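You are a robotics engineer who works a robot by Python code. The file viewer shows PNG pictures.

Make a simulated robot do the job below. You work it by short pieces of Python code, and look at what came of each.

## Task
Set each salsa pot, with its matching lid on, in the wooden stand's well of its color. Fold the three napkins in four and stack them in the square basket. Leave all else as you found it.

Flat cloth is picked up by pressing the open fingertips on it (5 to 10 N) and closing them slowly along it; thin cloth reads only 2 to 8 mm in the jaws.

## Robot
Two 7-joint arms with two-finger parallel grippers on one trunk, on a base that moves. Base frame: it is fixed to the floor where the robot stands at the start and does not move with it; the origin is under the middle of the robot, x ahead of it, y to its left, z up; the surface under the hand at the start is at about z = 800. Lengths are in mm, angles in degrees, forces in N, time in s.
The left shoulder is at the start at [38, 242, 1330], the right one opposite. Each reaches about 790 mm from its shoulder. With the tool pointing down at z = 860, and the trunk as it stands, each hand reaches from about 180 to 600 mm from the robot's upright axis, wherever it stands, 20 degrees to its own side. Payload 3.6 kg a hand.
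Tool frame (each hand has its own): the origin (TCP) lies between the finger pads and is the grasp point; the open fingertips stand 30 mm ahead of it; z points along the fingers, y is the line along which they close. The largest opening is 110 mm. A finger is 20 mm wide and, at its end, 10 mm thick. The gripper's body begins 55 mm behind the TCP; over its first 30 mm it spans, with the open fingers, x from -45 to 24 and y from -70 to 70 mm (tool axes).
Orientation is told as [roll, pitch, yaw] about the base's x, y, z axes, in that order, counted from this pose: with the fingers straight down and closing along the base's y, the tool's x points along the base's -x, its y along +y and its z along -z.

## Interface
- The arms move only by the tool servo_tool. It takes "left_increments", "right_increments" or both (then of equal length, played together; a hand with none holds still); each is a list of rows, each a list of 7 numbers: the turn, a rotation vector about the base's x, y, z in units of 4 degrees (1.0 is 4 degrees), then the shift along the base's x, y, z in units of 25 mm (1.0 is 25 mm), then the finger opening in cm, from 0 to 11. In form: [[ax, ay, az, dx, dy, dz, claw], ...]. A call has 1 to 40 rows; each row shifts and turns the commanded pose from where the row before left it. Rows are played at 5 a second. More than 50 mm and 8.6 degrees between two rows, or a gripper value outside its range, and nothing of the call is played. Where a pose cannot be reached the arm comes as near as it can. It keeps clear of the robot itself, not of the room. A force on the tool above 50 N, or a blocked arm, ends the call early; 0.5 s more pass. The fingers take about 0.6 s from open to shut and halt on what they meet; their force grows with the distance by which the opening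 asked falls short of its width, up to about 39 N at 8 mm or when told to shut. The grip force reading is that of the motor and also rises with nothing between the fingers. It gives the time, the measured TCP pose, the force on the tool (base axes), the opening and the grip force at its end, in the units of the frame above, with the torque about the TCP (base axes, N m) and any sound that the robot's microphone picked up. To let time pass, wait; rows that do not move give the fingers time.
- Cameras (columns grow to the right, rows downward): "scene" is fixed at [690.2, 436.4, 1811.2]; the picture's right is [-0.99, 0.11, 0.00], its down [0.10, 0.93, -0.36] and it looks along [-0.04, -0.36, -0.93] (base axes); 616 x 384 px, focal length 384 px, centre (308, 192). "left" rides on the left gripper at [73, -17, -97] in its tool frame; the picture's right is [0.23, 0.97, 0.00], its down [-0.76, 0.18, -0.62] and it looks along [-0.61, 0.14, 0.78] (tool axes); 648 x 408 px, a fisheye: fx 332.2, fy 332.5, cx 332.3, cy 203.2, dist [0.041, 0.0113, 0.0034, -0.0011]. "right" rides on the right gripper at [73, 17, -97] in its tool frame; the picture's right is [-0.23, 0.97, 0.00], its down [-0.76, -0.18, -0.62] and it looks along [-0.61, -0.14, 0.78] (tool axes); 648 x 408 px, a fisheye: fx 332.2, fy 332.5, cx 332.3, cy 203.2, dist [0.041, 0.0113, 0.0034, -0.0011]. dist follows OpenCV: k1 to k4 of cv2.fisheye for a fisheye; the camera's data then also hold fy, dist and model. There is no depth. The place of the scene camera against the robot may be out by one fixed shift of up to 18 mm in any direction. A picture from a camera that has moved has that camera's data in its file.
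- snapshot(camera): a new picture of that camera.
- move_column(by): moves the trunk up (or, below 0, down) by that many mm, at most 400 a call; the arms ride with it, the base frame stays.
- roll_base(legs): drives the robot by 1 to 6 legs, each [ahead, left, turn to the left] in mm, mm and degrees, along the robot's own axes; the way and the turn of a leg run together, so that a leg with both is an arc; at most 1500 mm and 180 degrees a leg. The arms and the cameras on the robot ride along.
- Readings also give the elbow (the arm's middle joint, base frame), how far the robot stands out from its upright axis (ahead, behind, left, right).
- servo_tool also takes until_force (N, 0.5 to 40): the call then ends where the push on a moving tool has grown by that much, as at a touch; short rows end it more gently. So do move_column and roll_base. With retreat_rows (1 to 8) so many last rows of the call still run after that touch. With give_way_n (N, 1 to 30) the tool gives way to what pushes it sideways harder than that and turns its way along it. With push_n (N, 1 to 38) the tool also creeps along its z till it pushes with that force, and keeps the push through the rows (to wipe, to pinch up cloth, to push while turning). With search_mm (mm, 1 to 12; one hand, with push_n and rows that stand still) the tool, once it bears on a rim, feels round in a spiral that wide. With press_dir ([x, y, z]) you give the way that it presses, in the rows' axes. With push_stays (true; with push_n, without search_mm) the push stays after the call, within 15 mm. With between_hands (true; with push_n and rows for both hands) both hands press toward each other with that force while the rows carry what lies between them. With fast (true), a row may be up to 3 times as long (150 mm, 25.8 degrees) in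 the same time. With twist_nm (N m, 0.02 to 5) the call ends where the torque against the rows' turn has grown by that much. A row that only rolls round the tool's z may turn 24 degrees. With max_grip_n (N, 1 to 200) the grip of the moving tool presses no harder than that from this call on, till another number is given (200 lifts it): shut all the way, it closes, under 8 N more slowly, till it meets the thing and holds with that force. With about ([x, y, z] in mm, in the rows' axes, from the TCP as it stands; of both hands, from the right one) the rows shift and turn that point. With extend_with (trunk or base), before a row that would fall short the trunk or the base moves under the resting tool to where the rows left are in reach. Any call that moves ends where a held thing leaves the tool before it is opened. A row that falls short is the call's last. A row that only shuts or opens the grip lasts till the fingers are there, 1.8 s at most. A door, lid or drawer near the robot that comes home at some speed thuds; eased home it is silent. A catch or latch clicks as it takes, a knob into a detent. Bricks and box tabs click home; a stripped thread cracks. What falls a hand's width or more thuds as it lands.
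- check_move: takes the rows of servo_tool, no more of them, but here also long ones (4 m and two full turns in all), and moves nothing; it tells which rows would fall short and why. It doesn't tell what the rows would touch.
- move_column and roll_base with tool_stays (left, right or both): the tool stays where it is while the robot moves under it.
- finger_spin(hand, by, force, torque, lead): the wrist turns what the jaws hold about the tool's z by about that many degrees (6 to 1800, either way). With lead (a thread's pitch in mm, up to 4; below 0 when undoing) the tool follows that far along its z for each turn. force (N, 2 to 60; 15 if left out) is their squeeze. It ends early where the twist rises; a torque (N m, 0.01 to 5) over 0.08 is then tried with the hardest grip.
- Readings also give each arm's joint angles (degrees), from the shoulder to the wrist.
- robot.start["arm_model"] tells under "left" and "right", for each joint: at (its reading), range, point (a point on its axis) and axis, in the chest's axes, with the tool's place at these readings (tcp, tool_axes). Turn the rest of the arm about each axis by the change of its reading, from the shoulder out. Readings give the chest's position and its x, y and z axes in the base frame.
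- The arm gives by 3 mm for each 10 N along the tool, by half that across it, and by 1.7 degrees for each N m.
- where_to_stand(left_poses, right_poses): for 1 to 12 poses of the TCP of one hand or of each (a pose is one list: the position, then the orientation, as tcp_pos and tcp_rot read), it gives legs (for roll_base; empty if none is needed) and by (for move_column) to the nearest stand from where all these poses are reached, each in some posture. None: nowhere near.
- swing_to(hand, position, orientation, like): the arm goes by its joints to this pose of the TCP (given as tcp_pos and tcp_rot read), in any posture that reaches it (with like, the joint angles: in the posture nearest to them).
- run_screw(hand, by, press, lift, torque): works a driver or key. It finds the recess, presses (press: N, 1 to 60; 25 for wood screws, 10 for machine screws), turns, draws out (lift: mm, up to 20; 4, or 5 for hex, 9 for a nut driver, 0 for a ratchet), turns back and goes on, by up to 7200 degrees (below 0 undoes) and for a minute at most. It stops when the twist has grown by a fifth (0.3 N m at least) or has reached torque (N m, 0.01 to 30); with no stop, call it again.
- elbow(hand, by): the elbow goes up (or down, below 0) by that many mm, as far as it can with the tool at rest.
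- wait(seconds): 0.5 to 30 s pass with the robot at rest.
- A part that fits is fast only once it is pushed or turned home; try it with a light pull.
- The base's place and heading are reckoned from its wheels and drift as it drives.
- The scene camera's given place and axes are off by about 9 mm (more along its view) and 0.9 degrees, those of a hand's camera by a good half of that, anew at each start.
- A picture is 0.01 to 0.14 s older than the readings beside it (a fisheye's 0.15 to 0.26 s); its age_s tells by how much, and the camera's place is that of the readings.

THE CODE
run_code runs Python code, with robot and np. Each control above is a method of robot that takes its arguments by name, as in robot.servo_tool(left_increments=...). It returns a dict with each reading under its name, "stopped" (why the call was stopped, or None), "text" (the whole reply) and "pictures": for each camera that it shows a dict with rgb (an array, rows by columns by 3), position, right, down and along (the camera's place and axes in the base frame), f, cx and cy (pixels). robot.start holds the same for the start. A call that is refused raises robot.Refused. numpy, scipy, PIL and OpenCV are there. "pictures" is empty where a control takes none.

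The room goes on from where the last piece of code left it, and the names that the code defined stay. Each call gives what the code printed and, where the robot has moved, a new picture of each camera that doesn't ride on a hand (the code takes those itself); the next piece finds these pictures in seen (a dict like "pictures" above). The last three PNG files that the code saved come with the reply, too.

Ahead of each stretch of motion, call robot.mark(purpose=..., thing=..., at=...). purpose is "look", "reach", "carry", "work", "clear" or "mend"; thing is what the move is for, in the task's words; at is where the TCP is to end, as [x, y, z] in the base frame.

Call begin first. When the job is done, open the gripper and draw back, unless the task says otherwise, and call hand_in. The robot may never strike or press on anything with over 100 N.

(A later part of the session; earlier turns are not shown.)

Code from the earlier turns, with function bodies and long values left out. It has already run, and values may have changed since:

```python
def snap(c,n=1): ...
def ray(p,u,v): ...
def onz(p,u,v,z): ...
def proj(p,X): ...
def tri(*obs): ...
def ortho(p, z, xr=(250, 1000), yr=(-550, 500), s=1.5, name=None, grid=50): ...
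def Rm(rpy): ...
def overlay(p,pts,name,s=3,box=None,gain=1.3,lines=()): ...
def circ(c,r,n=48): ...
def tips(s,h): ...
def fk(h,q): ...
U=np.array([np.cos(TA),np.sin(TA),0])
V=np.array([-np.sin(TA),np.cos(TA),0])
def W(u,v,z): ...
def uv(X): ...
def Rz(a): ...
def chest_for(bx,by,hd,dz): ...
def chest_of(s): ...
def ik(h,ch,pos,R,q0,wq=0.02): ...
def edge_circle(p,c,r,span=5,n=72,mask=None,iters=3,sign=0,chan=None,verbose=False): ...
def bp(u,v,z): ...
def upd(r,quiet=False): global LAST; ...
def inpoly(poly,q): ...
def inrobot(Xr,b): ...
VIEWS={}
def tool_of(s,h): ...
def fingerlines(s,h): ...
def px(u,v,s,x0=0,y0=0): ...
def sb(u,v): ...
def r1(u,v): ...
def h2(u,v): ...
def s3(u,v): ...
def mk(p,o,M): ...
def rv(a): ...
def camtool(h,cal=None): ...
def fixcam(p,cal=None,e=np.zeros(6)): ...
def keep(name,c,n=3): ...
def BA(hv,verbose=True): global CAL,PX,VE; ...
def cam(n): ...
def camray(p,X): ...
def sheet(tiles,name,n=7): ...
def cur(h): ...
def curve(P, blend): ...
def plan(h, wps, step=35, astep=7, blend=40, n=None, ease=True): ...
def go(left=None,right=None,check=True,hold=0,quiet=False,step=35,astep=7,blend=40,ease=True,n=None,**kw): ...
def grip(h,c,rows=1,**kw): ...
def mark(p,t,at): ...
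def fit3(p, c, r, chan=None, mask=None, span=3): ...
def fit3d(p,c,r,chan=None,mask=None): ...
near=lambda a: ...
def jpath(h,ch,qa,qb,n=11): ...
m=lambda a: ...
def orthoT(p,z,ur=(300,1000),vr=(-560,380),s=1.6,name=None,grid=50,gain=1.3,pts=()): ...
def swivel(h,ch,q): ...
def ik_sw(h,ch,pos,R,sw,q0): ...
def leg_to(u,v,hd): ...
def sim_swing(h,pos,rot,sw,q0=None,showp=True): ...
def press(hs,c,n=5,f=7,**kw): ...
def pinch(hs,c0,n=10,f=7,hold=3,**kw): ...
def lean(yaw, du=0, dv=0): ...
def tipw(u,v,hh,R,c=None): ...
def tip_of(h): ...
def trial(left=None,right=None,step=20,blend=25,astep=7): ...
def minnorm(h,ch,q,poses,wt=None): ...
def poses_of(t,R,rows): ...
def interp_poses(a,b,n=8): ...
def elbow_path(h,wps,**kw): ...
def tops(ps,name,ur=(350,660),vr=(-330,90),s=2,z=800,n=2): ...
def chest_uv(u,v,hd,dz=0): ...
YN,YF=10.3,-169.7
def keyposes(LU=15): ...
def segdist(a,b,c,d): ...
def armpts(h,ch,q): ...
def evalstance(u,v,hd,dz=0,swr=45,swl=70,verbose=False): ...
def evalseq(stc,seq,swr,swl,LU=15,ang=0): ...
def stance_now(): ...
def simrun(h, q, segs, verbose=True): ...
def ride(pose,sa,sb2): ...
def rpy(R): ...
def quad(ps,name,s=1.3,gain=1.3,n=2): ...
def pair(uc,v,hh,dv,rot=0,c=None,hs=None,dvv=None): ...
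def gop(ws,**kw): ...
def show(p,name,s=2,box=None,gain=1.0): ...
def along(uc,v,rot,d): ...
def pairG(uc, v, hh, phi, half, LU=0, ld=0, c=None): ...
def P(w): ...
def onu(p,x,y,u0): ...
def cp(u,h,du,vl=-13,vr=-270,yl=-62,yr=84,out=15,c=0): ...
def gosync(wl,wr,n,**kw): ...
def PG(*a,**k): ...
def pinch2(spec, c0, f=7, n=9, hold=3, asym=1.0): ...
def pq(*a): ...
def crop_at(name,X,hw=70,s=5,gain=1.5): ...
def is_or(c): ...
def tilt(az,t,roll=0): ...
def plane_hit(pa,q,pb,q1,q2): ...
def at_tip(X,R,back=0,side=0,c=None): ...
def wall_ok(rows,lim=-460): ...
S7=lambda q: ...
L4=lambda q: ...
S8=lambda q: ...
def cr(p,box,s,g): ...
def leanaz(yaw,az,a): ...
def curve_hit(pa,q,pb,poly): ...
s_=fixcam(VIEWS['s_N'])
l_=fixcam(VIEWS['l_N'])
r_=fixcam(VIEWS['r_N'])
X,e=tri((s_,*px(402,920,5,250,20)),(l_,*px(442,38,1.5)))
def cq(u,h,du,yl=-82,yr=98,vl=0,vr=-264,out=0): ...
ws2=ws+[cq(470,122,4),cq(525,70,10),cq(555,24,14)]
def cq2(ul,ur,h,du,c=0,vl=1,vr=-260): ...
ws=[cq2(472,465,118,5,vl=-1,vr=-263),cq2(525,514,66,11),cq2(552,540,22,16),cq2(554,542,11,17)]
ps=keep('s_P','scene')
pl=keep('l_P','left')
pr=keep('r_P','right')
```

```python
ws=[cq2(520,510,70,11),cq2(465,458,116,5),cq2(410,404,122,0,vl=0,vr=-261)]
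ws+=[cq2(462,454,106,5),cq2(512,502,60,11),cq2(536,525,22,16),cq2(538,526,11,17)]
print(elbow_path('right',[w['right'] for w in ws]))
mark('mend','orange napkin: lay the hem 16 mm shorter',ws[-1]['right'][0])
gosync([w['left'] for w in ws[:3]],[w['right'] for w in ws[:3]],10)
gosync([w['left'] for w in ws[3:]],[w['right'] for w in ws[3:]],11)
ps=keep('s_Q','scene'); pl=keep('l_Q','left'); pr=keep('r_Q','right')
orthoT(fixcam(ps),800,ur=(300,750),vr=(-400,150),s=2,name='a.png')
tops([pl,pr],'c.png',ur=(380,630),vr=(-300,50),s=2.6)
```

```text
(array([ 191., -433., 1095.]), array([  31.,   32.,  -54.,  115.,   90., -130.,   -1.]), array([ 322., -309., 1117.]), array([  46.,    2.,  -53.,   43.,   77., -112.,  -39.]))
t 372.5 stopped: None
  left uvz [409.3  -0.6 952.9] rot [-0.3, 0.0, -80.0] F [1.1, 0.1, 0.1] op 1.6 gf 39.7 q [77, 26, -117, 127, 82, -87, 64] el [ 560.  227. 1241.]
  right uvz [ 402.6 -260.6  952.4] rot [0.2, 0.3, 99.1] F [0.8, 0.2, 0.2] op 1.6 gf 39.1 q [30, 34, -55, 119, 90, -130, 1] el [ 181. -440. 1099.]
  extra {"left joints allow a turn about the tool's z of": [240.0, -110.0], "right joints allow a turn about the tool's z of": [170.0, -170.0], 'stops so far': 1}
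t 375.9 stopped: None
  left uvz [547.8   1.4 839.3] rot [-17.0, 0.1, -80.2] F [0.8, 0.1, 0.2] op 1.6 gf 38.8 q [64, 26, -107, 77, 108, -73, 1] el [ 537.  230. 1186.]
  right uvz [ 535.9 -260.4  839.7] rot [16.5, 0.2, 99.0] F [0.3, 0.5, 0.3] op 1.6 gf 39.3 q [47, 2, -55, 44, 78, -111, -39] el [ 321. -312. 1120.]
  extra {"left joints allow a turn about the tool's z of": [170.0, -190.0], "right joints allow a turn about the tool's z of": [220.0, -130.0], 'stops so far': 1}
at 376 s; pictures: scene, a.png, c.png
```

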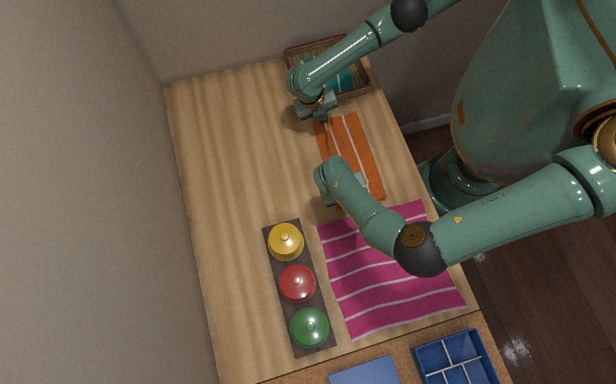

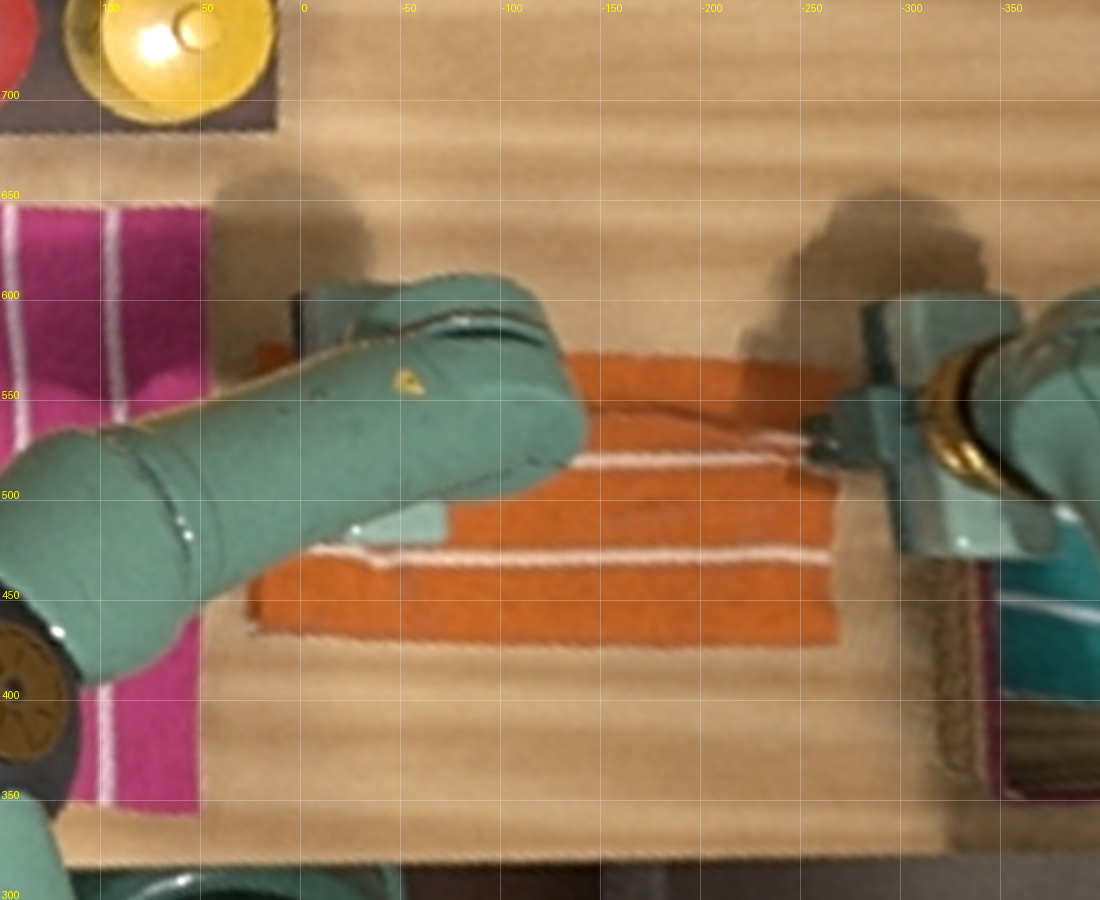

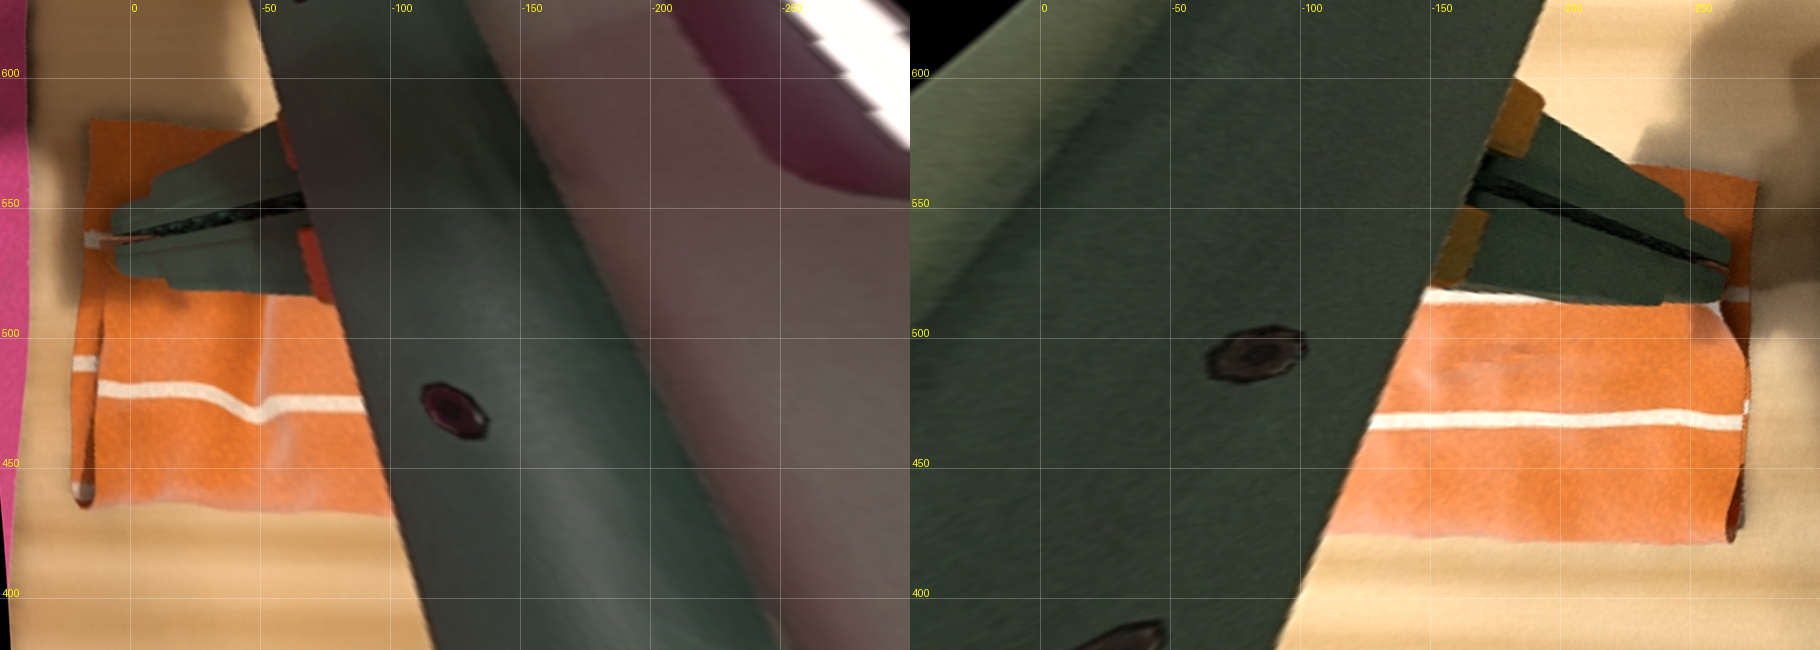

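```python
mark('clear','orange napkin',W(550,-260,900))
ws=[cq2(556,544,12,18,2.6)]
gosync([w['left'] for w in ws],[w['right'] for w in ws],3)
w=pairG(499,-128,55,0,66,12,0,4.6)
wl=[tipw(570,1,45,lean(-82,17,0),3.0),tipw(580,-45,95,lean(-120,12,4),4.2),w['left']]
wr=[tipw(556,-260,45,lean(97,15,0),3.0),tipw(490,-205,95,lean(55,-2,-3),4.2),w['right']]
print(elbow_path('right',wr),elbow_path('left',wl))
mark('reach','orange napkin: middle of the folded strip',w['right'][0])
go(wl,wr,step=30,astep=8,blend=35)
ps=keep('s_R','scene'); pl=keep('l_R','left'); pr=keep('r_R','right')
quad([pl,pr],'b.png',s=1.5,gain=1.3); tops([pl,pr],'c.png',ur=(380,620),vr=(-300,50),s=2.7)
```

```text
t 377.7 stopped: None
  left uvz [564.6   0.8 840.4] rot [-18.0, -0.1, -79.7] F [0.9, 0.3, 0.2] op 25.6 gf 0.0 q [64, 25, -105, 72, 111, -75, -3] el [ 537.  225. 1185.]
  right uvz [ 552.3 -260.1  840.2] rot [18.4, 0.7, 98.9] F [0.6, 0.4, 0.0] op 25.9 gf 0.0 q [53, -6, -56, 25, 76, -104, -48] el [ 353. -279. 1149.]
  extra {"left joints allow a turn about the tool's z of": [170.0, -190.0], "right joints allow a turn about the tool's z of": [220.0, -120.0], 'stops so far': 1}
(array([ 240., -360., 1075.]), array([  33.,   15.,  -52.,   94.,   77., -122.,   28.]), array([ 160., -303., 1030.]), array([  13.,   10.,  -55.,  107.,   46., -116.,   76.])) (array([ 523.,  124., 1183.]), array([ 65.,   6., -96.,  59., 107., -86., -83.]), array([ 523.,  124., 1183.]), array([ 65.,   6., -96.,  59., 107., -86., -83.]))
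t 380.9 stopped: None
  left uvz [ 571.8 -127.8  884.3] rot [0.1, -12.4, -170.1] F [0.7, 0.3, 0.2] op 45.4 gf 0.1 q [66, 6, -97, 59, 108, -85, -83] el [ 524.  123. 1185.]
  right uvz [ 427.9 -128.2  885.1] rot [-0.1, -12.1, 10.4] F [0.9, -0.2, 0.5] op 44.8 gf 0.1 q [13, 10, -54, 107, 46, -116, 76] el [ 158. -299. 1028.]
  extra {"left joints allow a turn about the tool's z of": [90.0, -270.0], "right joints allow a turn about the tool's z of": [60.0, -300.0], 'stops so far': 1}
at 381 s; pictures: scene, b.png, c.png
```

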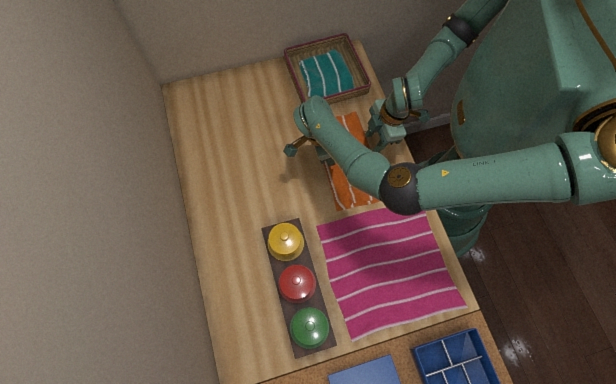

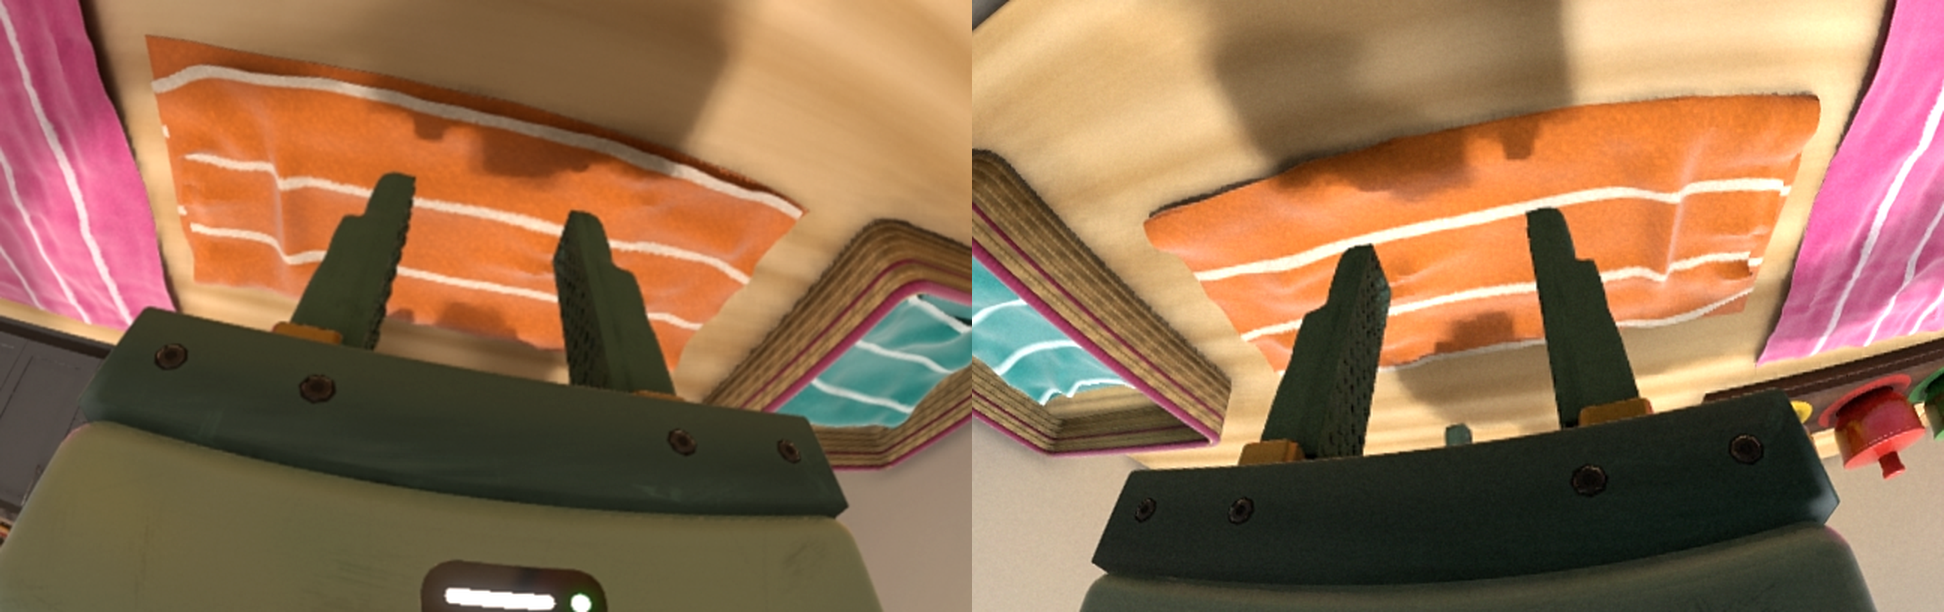

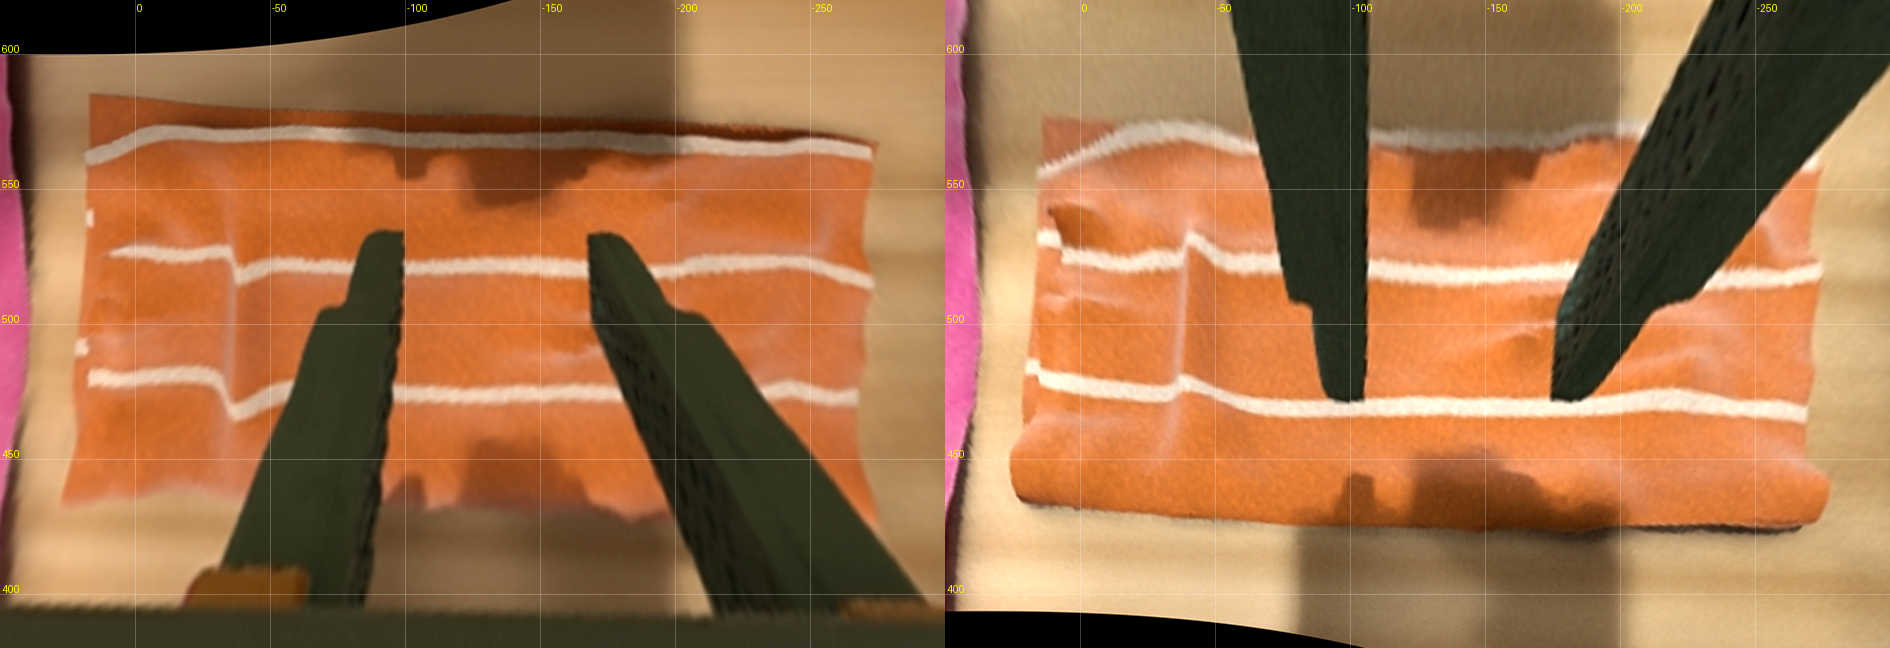

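```python
RLp=Rz(-1.5)@lean(YF,12,0.4); RRp=Rz(-1.5)@lean(YN,-12,-0.6)
go([tipw(570,-127,32,RLp,4.6),tipw(570,-127,14,RLp,4.6)],[tipw(435,-125,30,RRp,4.6),tipw(435,-125,9,RRp,4.6)],step=20,blend=10,quiet=True)
mark('work','orange napkin: bare the lower edge and pinch the middle',W(419,-125,831))
press(['right'],4.6,n=5,f=5)
d=-U*11/25/5
upd(robot.servo_tool(right_increments=[[0,0,0,*d,4.6]]*5+[[0,0,0,0,0,0,4.6]],push_n=5))
pl=keep('l_S','left'); pr=keep('r_S','right')
quad([pl,pr],'b.png',s=1.5,gain=1.4); print(tip_of('left'),tip_of('right')); tops([pl,pr],'c.png',ur=(390,610),vr=(-250,0),s=3.6)
```

```text
t 383.4 stopped: None
  left uvz [ 576.  -126.4  843.9] rot [0.3, -11.7, -171.1] F [0.8, 0.3, 0.3] op 45.4 gf 0.1 q [61, 2, -96, 47, 104, -81, -92] el [ 505.  105. 1164.]
  right uvz [ 429.9 -124.3  832.1] rot [0.4, -12.2, 9.1] F [-1.0, -0.9, 7.4] op 44.8 gf 0.0 q [14, 10, -58, 96, 38, -101, 72] el [ 161. -301. 1029.]
  extra {'left_mean force': [0.7, 0.15, 0.19], 'right_mean force': [0.47, -0.14, 1.37], "right joints allow a turn about the tool's z of": [70.0, -300.0], 'stops so far': 1}
[('right', [-0.07, 0.14, 0.01])]
t 384.8 stopped: None
  left uvz [ 576.1 -126.5  843.5] rot [0.3, -11.7, -171.1] F [0.8, 0.0, 0.0] op 45.4 gf 0.1 q [61, 2, -96, 47, 104, -81, -92] el [ 505.  105. 1164.]
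  right uvz [ 420.2 -124.3  832.2] rot [0.4, -12.4, 9.0] F [2.8, -0.2, 9.1] op 45.1 gf 0.3 q [12, 11, -58, 98, 37, -101, 72] el [ 151. -303. 1028.]
  extra {"right joints allow a turn about the tool's z of": [70.0, -300.0], 'stops so far': 1}
[ 570.  -126.5  814.1] [ 426.7 -124.3  802.9]
at 385 s; pictures: scene, b.png, c.png
```

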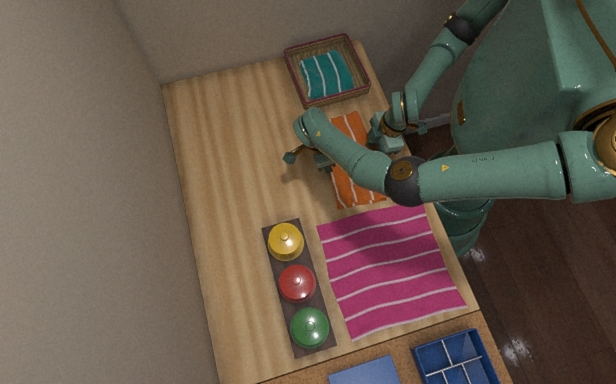

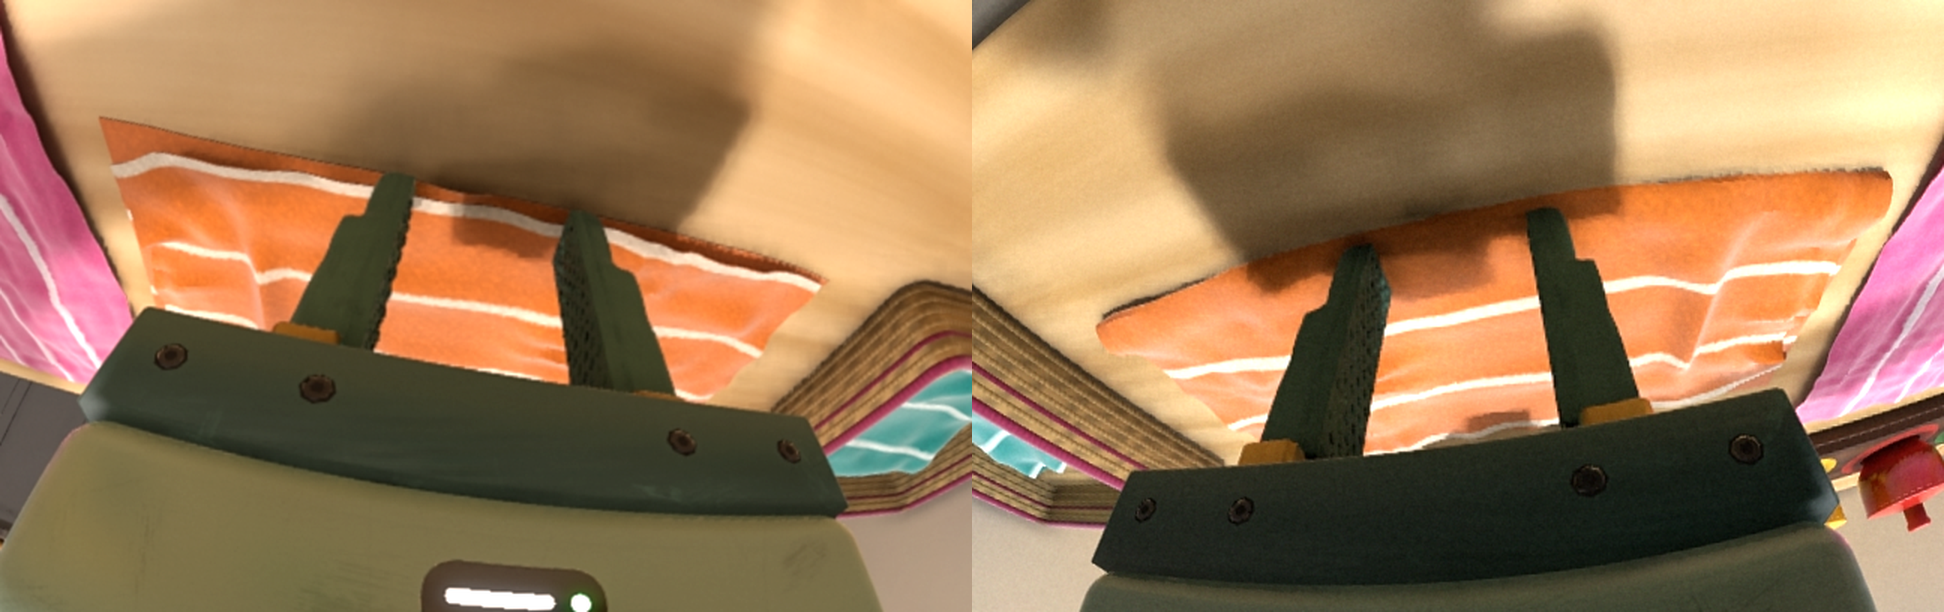

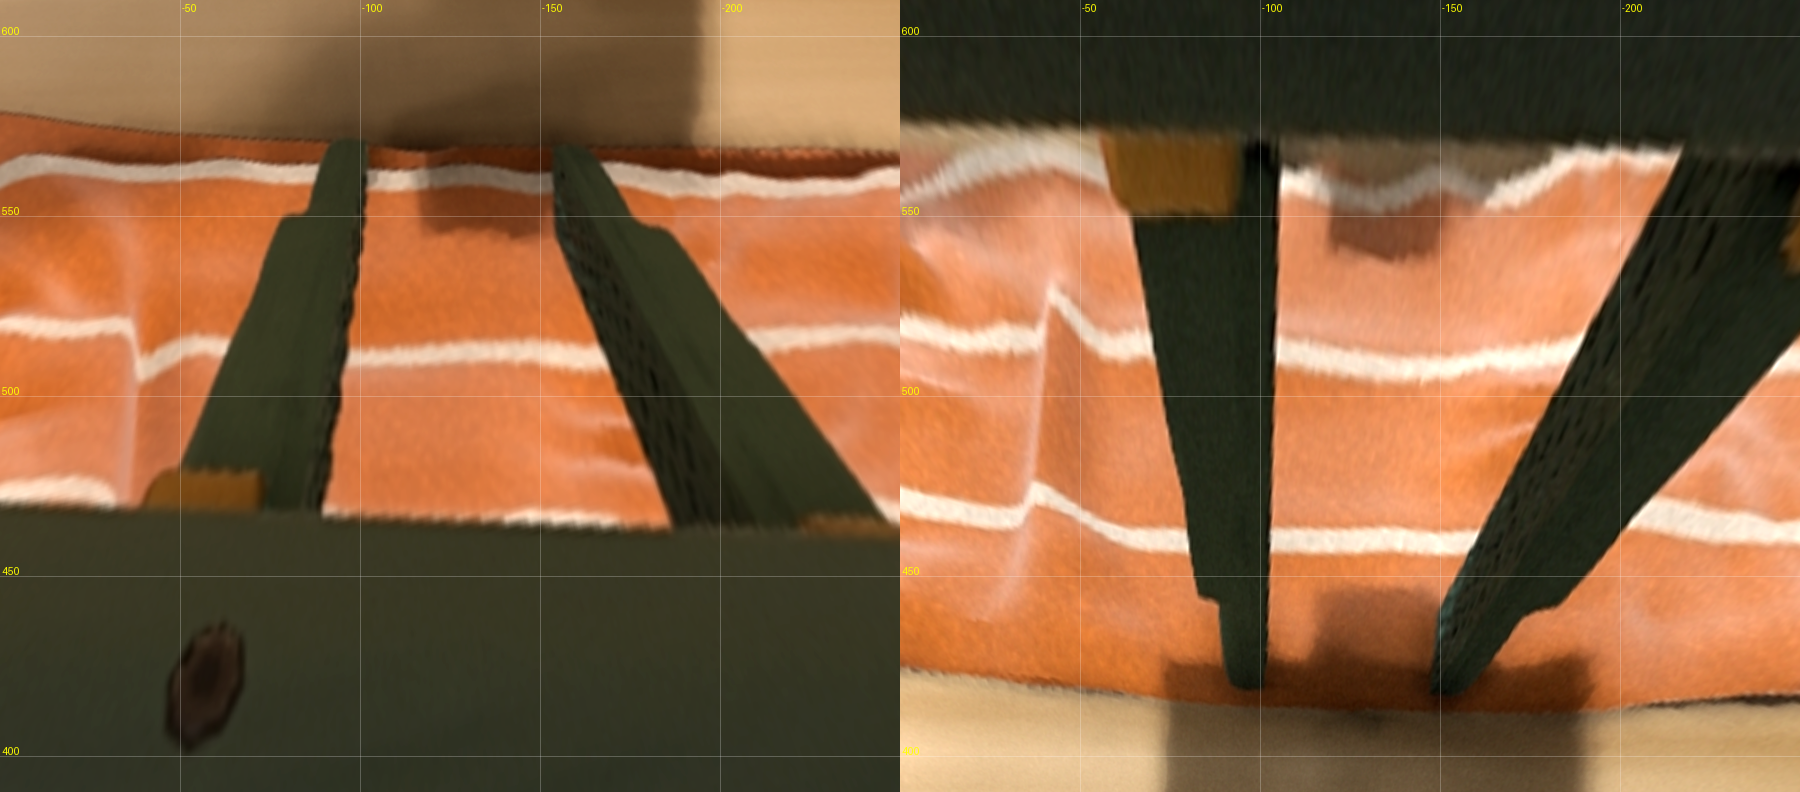

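```python
import inspect
print(tip_of('left'),tip_of('right'))
mark('reach','orange napkin',tipw(562.5,-126.5,4,RLp)[0])
go(left=[tipw(562.5,-126.5,8,RLp,4.6)],n=2)
press(['left','right'],4.6,n=6)
print(tip_of('left'),tip_of('right'))
pl=keep('o2l','left'); pr=keep('o2r','right')
show(pl,'a.png',s=2); show(pr,'b.png',s=2)
```

```text
[ 570.  -126.5  814.1] [ 426.7 -124.3  802.9]
t 385.5 stopped: None
  left uvz [ 568.5 -127.   837.5] rot [0.3, -11.7, -171.1] F [0.9, 0.1, 0.5] op 45.4 gf 0.1 q [60, 2, -96, 48, 104, -80, -91] el [ 502.  106. 1160.]
  right uvz [ 420.1 -124.3  832.2] rot [0.4, -12.4, 9.0] F [2.8, 0.0, 7.6] op 45.1 gf 0.0 q [12, 11, -58, 98, 37, -101, 72] el [ 151. -303. 1027.]
  extra {"left joints allow a turn about the tool's z of": [80.0, -270.0], 'stops so far': 1}
t 386.9 stopped: None
  left uvz [ 567.8 -127.   833.6] rot [0.1, -12.1, -171.2] F [1.8, 0.9, 7.1] op 45.8 gf 0.1 q [60, 1, -96, 46, 104, -80, -93] el [ 499.  103. 1158.]
  right uvz [ 419.7 -124.4  832.3] rot [0.4, -12.3, 9.0] F [1.9, 0.5, 5.7] op 44.8 gf 0.1 q [12, 11, -58, 98, 38, -101, 72] el [ 151. -303. 1027.]
  extra {'left_mean force': [1.63, 0.67, 5.08], 'right_mean force': [2.51, 0.0, 7.66], "left joints allow a turn about the tool's z of": [80.0, -270.0], "right joints allow a turn about the tool's z of": [70.0, -300.0], 'stops so far': 1}
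[('left', [0.19, 0.07, -0.04]), ('right', [-0.03, 0.08, 0.03])]
[ 561.6 -126.9  804.3] [ 426.1 -124.3  803. ]
at 387 s; pictures: scene, a.png, b.png
```

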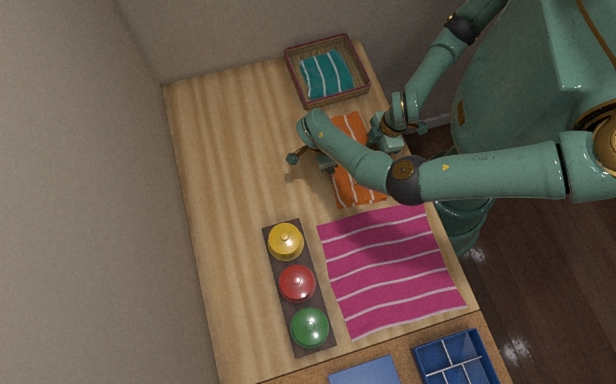

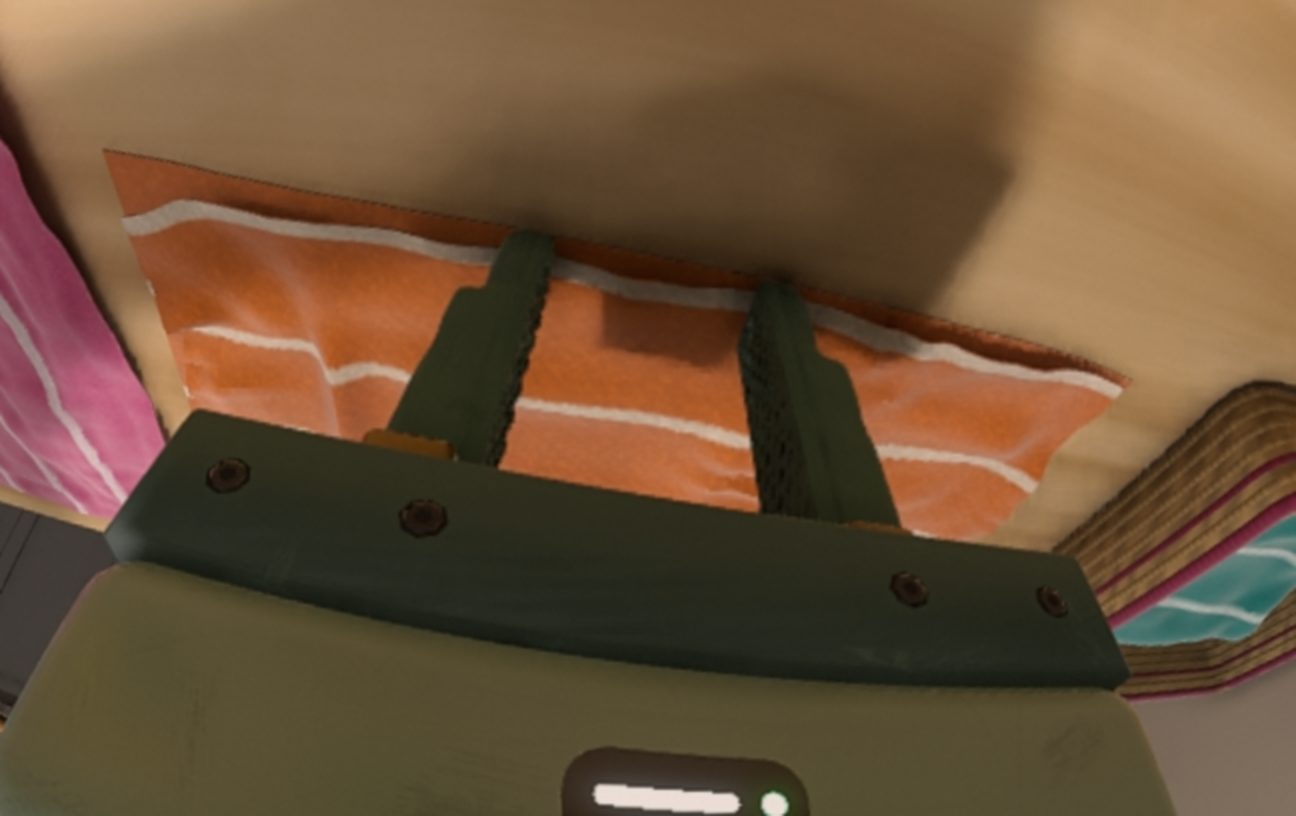

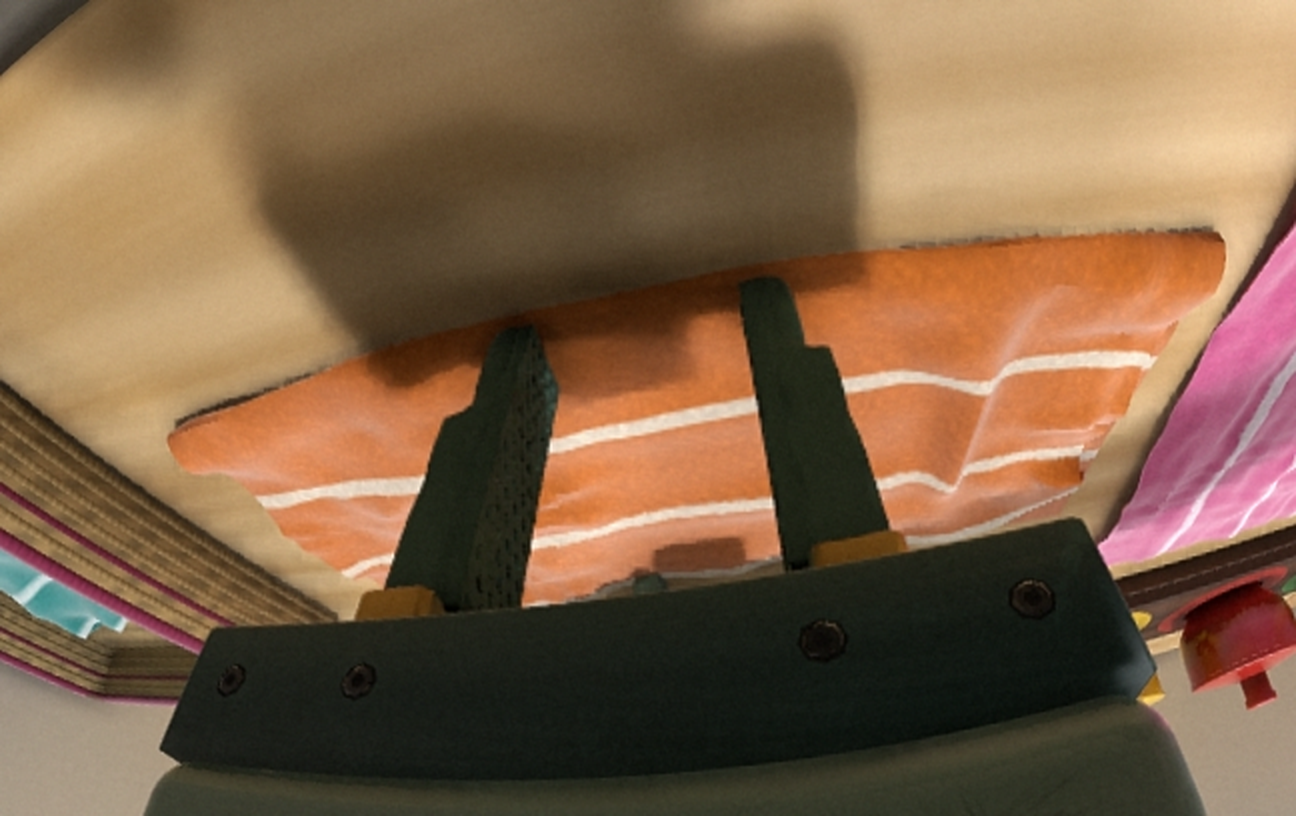

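```python
print(list(VIEWS.keys()))
show(pl,'a.png',s=5,box=(220,90,450,200),gain=1.6)
```

```text
['R1', 'R0', 'L0', 'R2', 'S2', 'R3', 'S3', 'S0', 'R4', 'R5', 'R6', 'S6', 'R7', 'R8', 'S8', 'R9', 'R10', 'R11', 'R12', 'S12', 'R13', 'R14', 'R16', 'R17', 'R18', 'R19', 'R20', 'R21', 'R22', 'R23', 'R24', 'R25', 'R26', 'R27', 'L27', 'S27', 'R28', 'L29', 'R30', 'L30', 'R31', 'L31', 'S31', 'R32', 'L32', 'S32', 'R33', 'L33', 'S33', 'R34', 'L34', 'S34', 'R35', 'L35', 'S35', 'R36', 'L36', 'S36', 'R37', 'L37', 'R38', 'L38', 'S38', 'R39', 'L39', 'S39', 'R40', 'L40', 'R41', 'L41', 'S41', 'R42', 'L42', 'S42', 'R43', 'L43', 'S43', 'R44', 'L44', 'S44', 'R45', 'L45', 'R46', 'L46', 'S46', 'R47', 'L47', 'S47', 'R48', 'L48', 'S48', 'R49', 'L49', 'R50', 'L50', 'R51', 'L51', 'S51', 'R52', 'L52', 'S52', 's_a', 'l_a', 'r_a', 's_b', 'l_b', 'r_b', 'l_c', 'r_c', 'l_d', 'r_d', 's_e', 'l_e', 'r_e', 's_f', 'l_f', 'r_f', 's_g', 'l_g', 'r_g', 's_h', 'l_h', 'r_h', 's_i', 'l_i', 'r_i', 's_j', 'l_j', 'r_j', 'l_k', 'r_k', 'l_m', 'r_m', 's_n', 'l_n', 'r_n', 's_o', 'l_o', 'r_o', 's_p', 'l_p', 'r_p', 's_q', 'l_q', 'r_q', 's_r', 'l_r', 'r_r', 'l_s', 'r_s', 'l_t', 's_u', 'l_u', 'r_u', 's_v', 'l_v', 'r_v', 's_w', 'l_w', 'r_w', 's_x', 'l_x', 'r_x', 'r_y', 's_z', 'l_z', 'r_z', 's_A', 'l_A', 'r_A', 's_B', 'l_B', 'r_B', 's_C', 'l_C', 'r_C', 's_D', 'l_D', 'r_D', 's_E', 'l_E', 'r_E', 'l_F', 's_G', 'l_G', 'r_G', 's_H', 'r_H', 's_I', 'l_I', 'r_I', 'l_J', 's_J', 'l_K', 's_K', 'l_L', 's_L', 's_M', 'l_M', 'r_M', 's_N', 'l_N', 'r_N', 's_O', 'l_O', 'r_O', 's_P', 'l_P', 'r_P', 's_Q', 'l_Q', 'r_Q', 's_R', 'l_R', 'r_R', 'l_S', 'r_S', 'o2l', 'o2r']
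at 387 s; pictures: a.png
```

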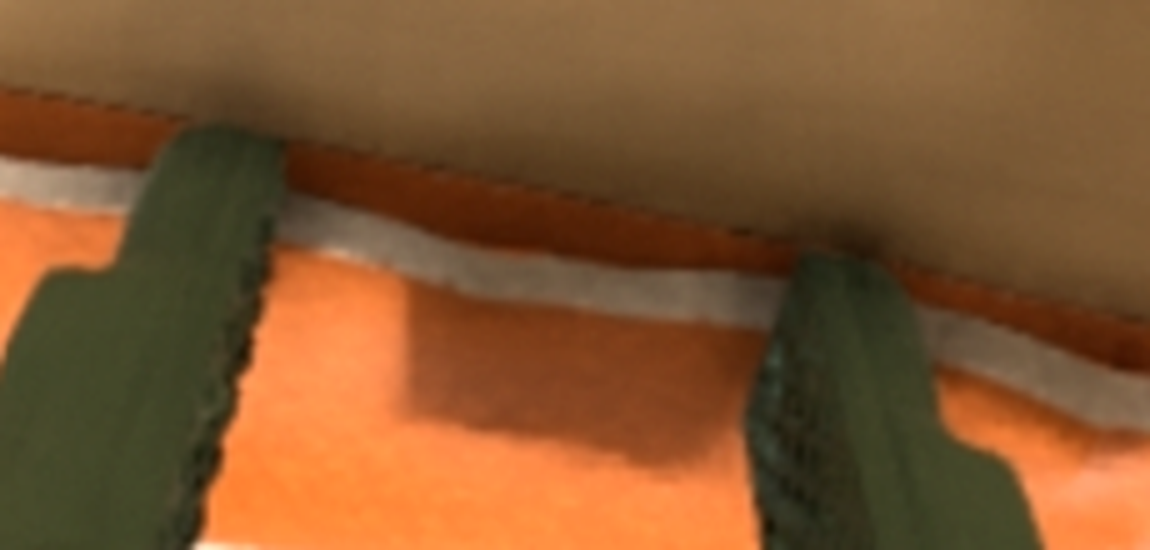

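```python
mark('work','orange napkin',cur('left')[0]-V*20)
pinch2({'left':(-Rz(-1.5)@V,U*0.5),'right':(-Rz(-1.5)@V,U*0.8)},4.6)
print(tip_of('left'),tip_of('right'))
pl=keep('o3l','left'); pr=keep('o3r','right')
show(pl,'a.png',s=2); show(pr,'b.png',s=2)
```

```text
t 389.9 stopped: None
  left uvz [ 567.2 -148.6  833.6] rot [-0.2, -12.1, -171.2] F [0.2, 1.7, 6.2] op 6.1 gf 16.4 q [59, -5, -94, 36, 104, -81, -96] el [ 484.   71. 1159.]
  right uvz [ 418.4 -146.   832.1] rot [1.5, -12.2, 8.8] F [-0.1, 1.2, 8.6] op 0.0 gf 1.7 q [12, 14, -56, 100, 40, -100, 70] el [ 145. -321. 1030.]
  extra {'left_mean force': [0.03, 1.78, 7.04], 'right_mean force': [0.41, 1.41, 7.24], "left joints allow a turn about the tool's z of": [70.0, -270.0], "right joints allow a turn about the tool's z of": [80.0, -300.0], 'stops so far': 1}
[ 560.9 -148.3  804.3] [ 424.8 -145.4  802.8]
at 390 s; pictures: scene, a.png, b.png
```

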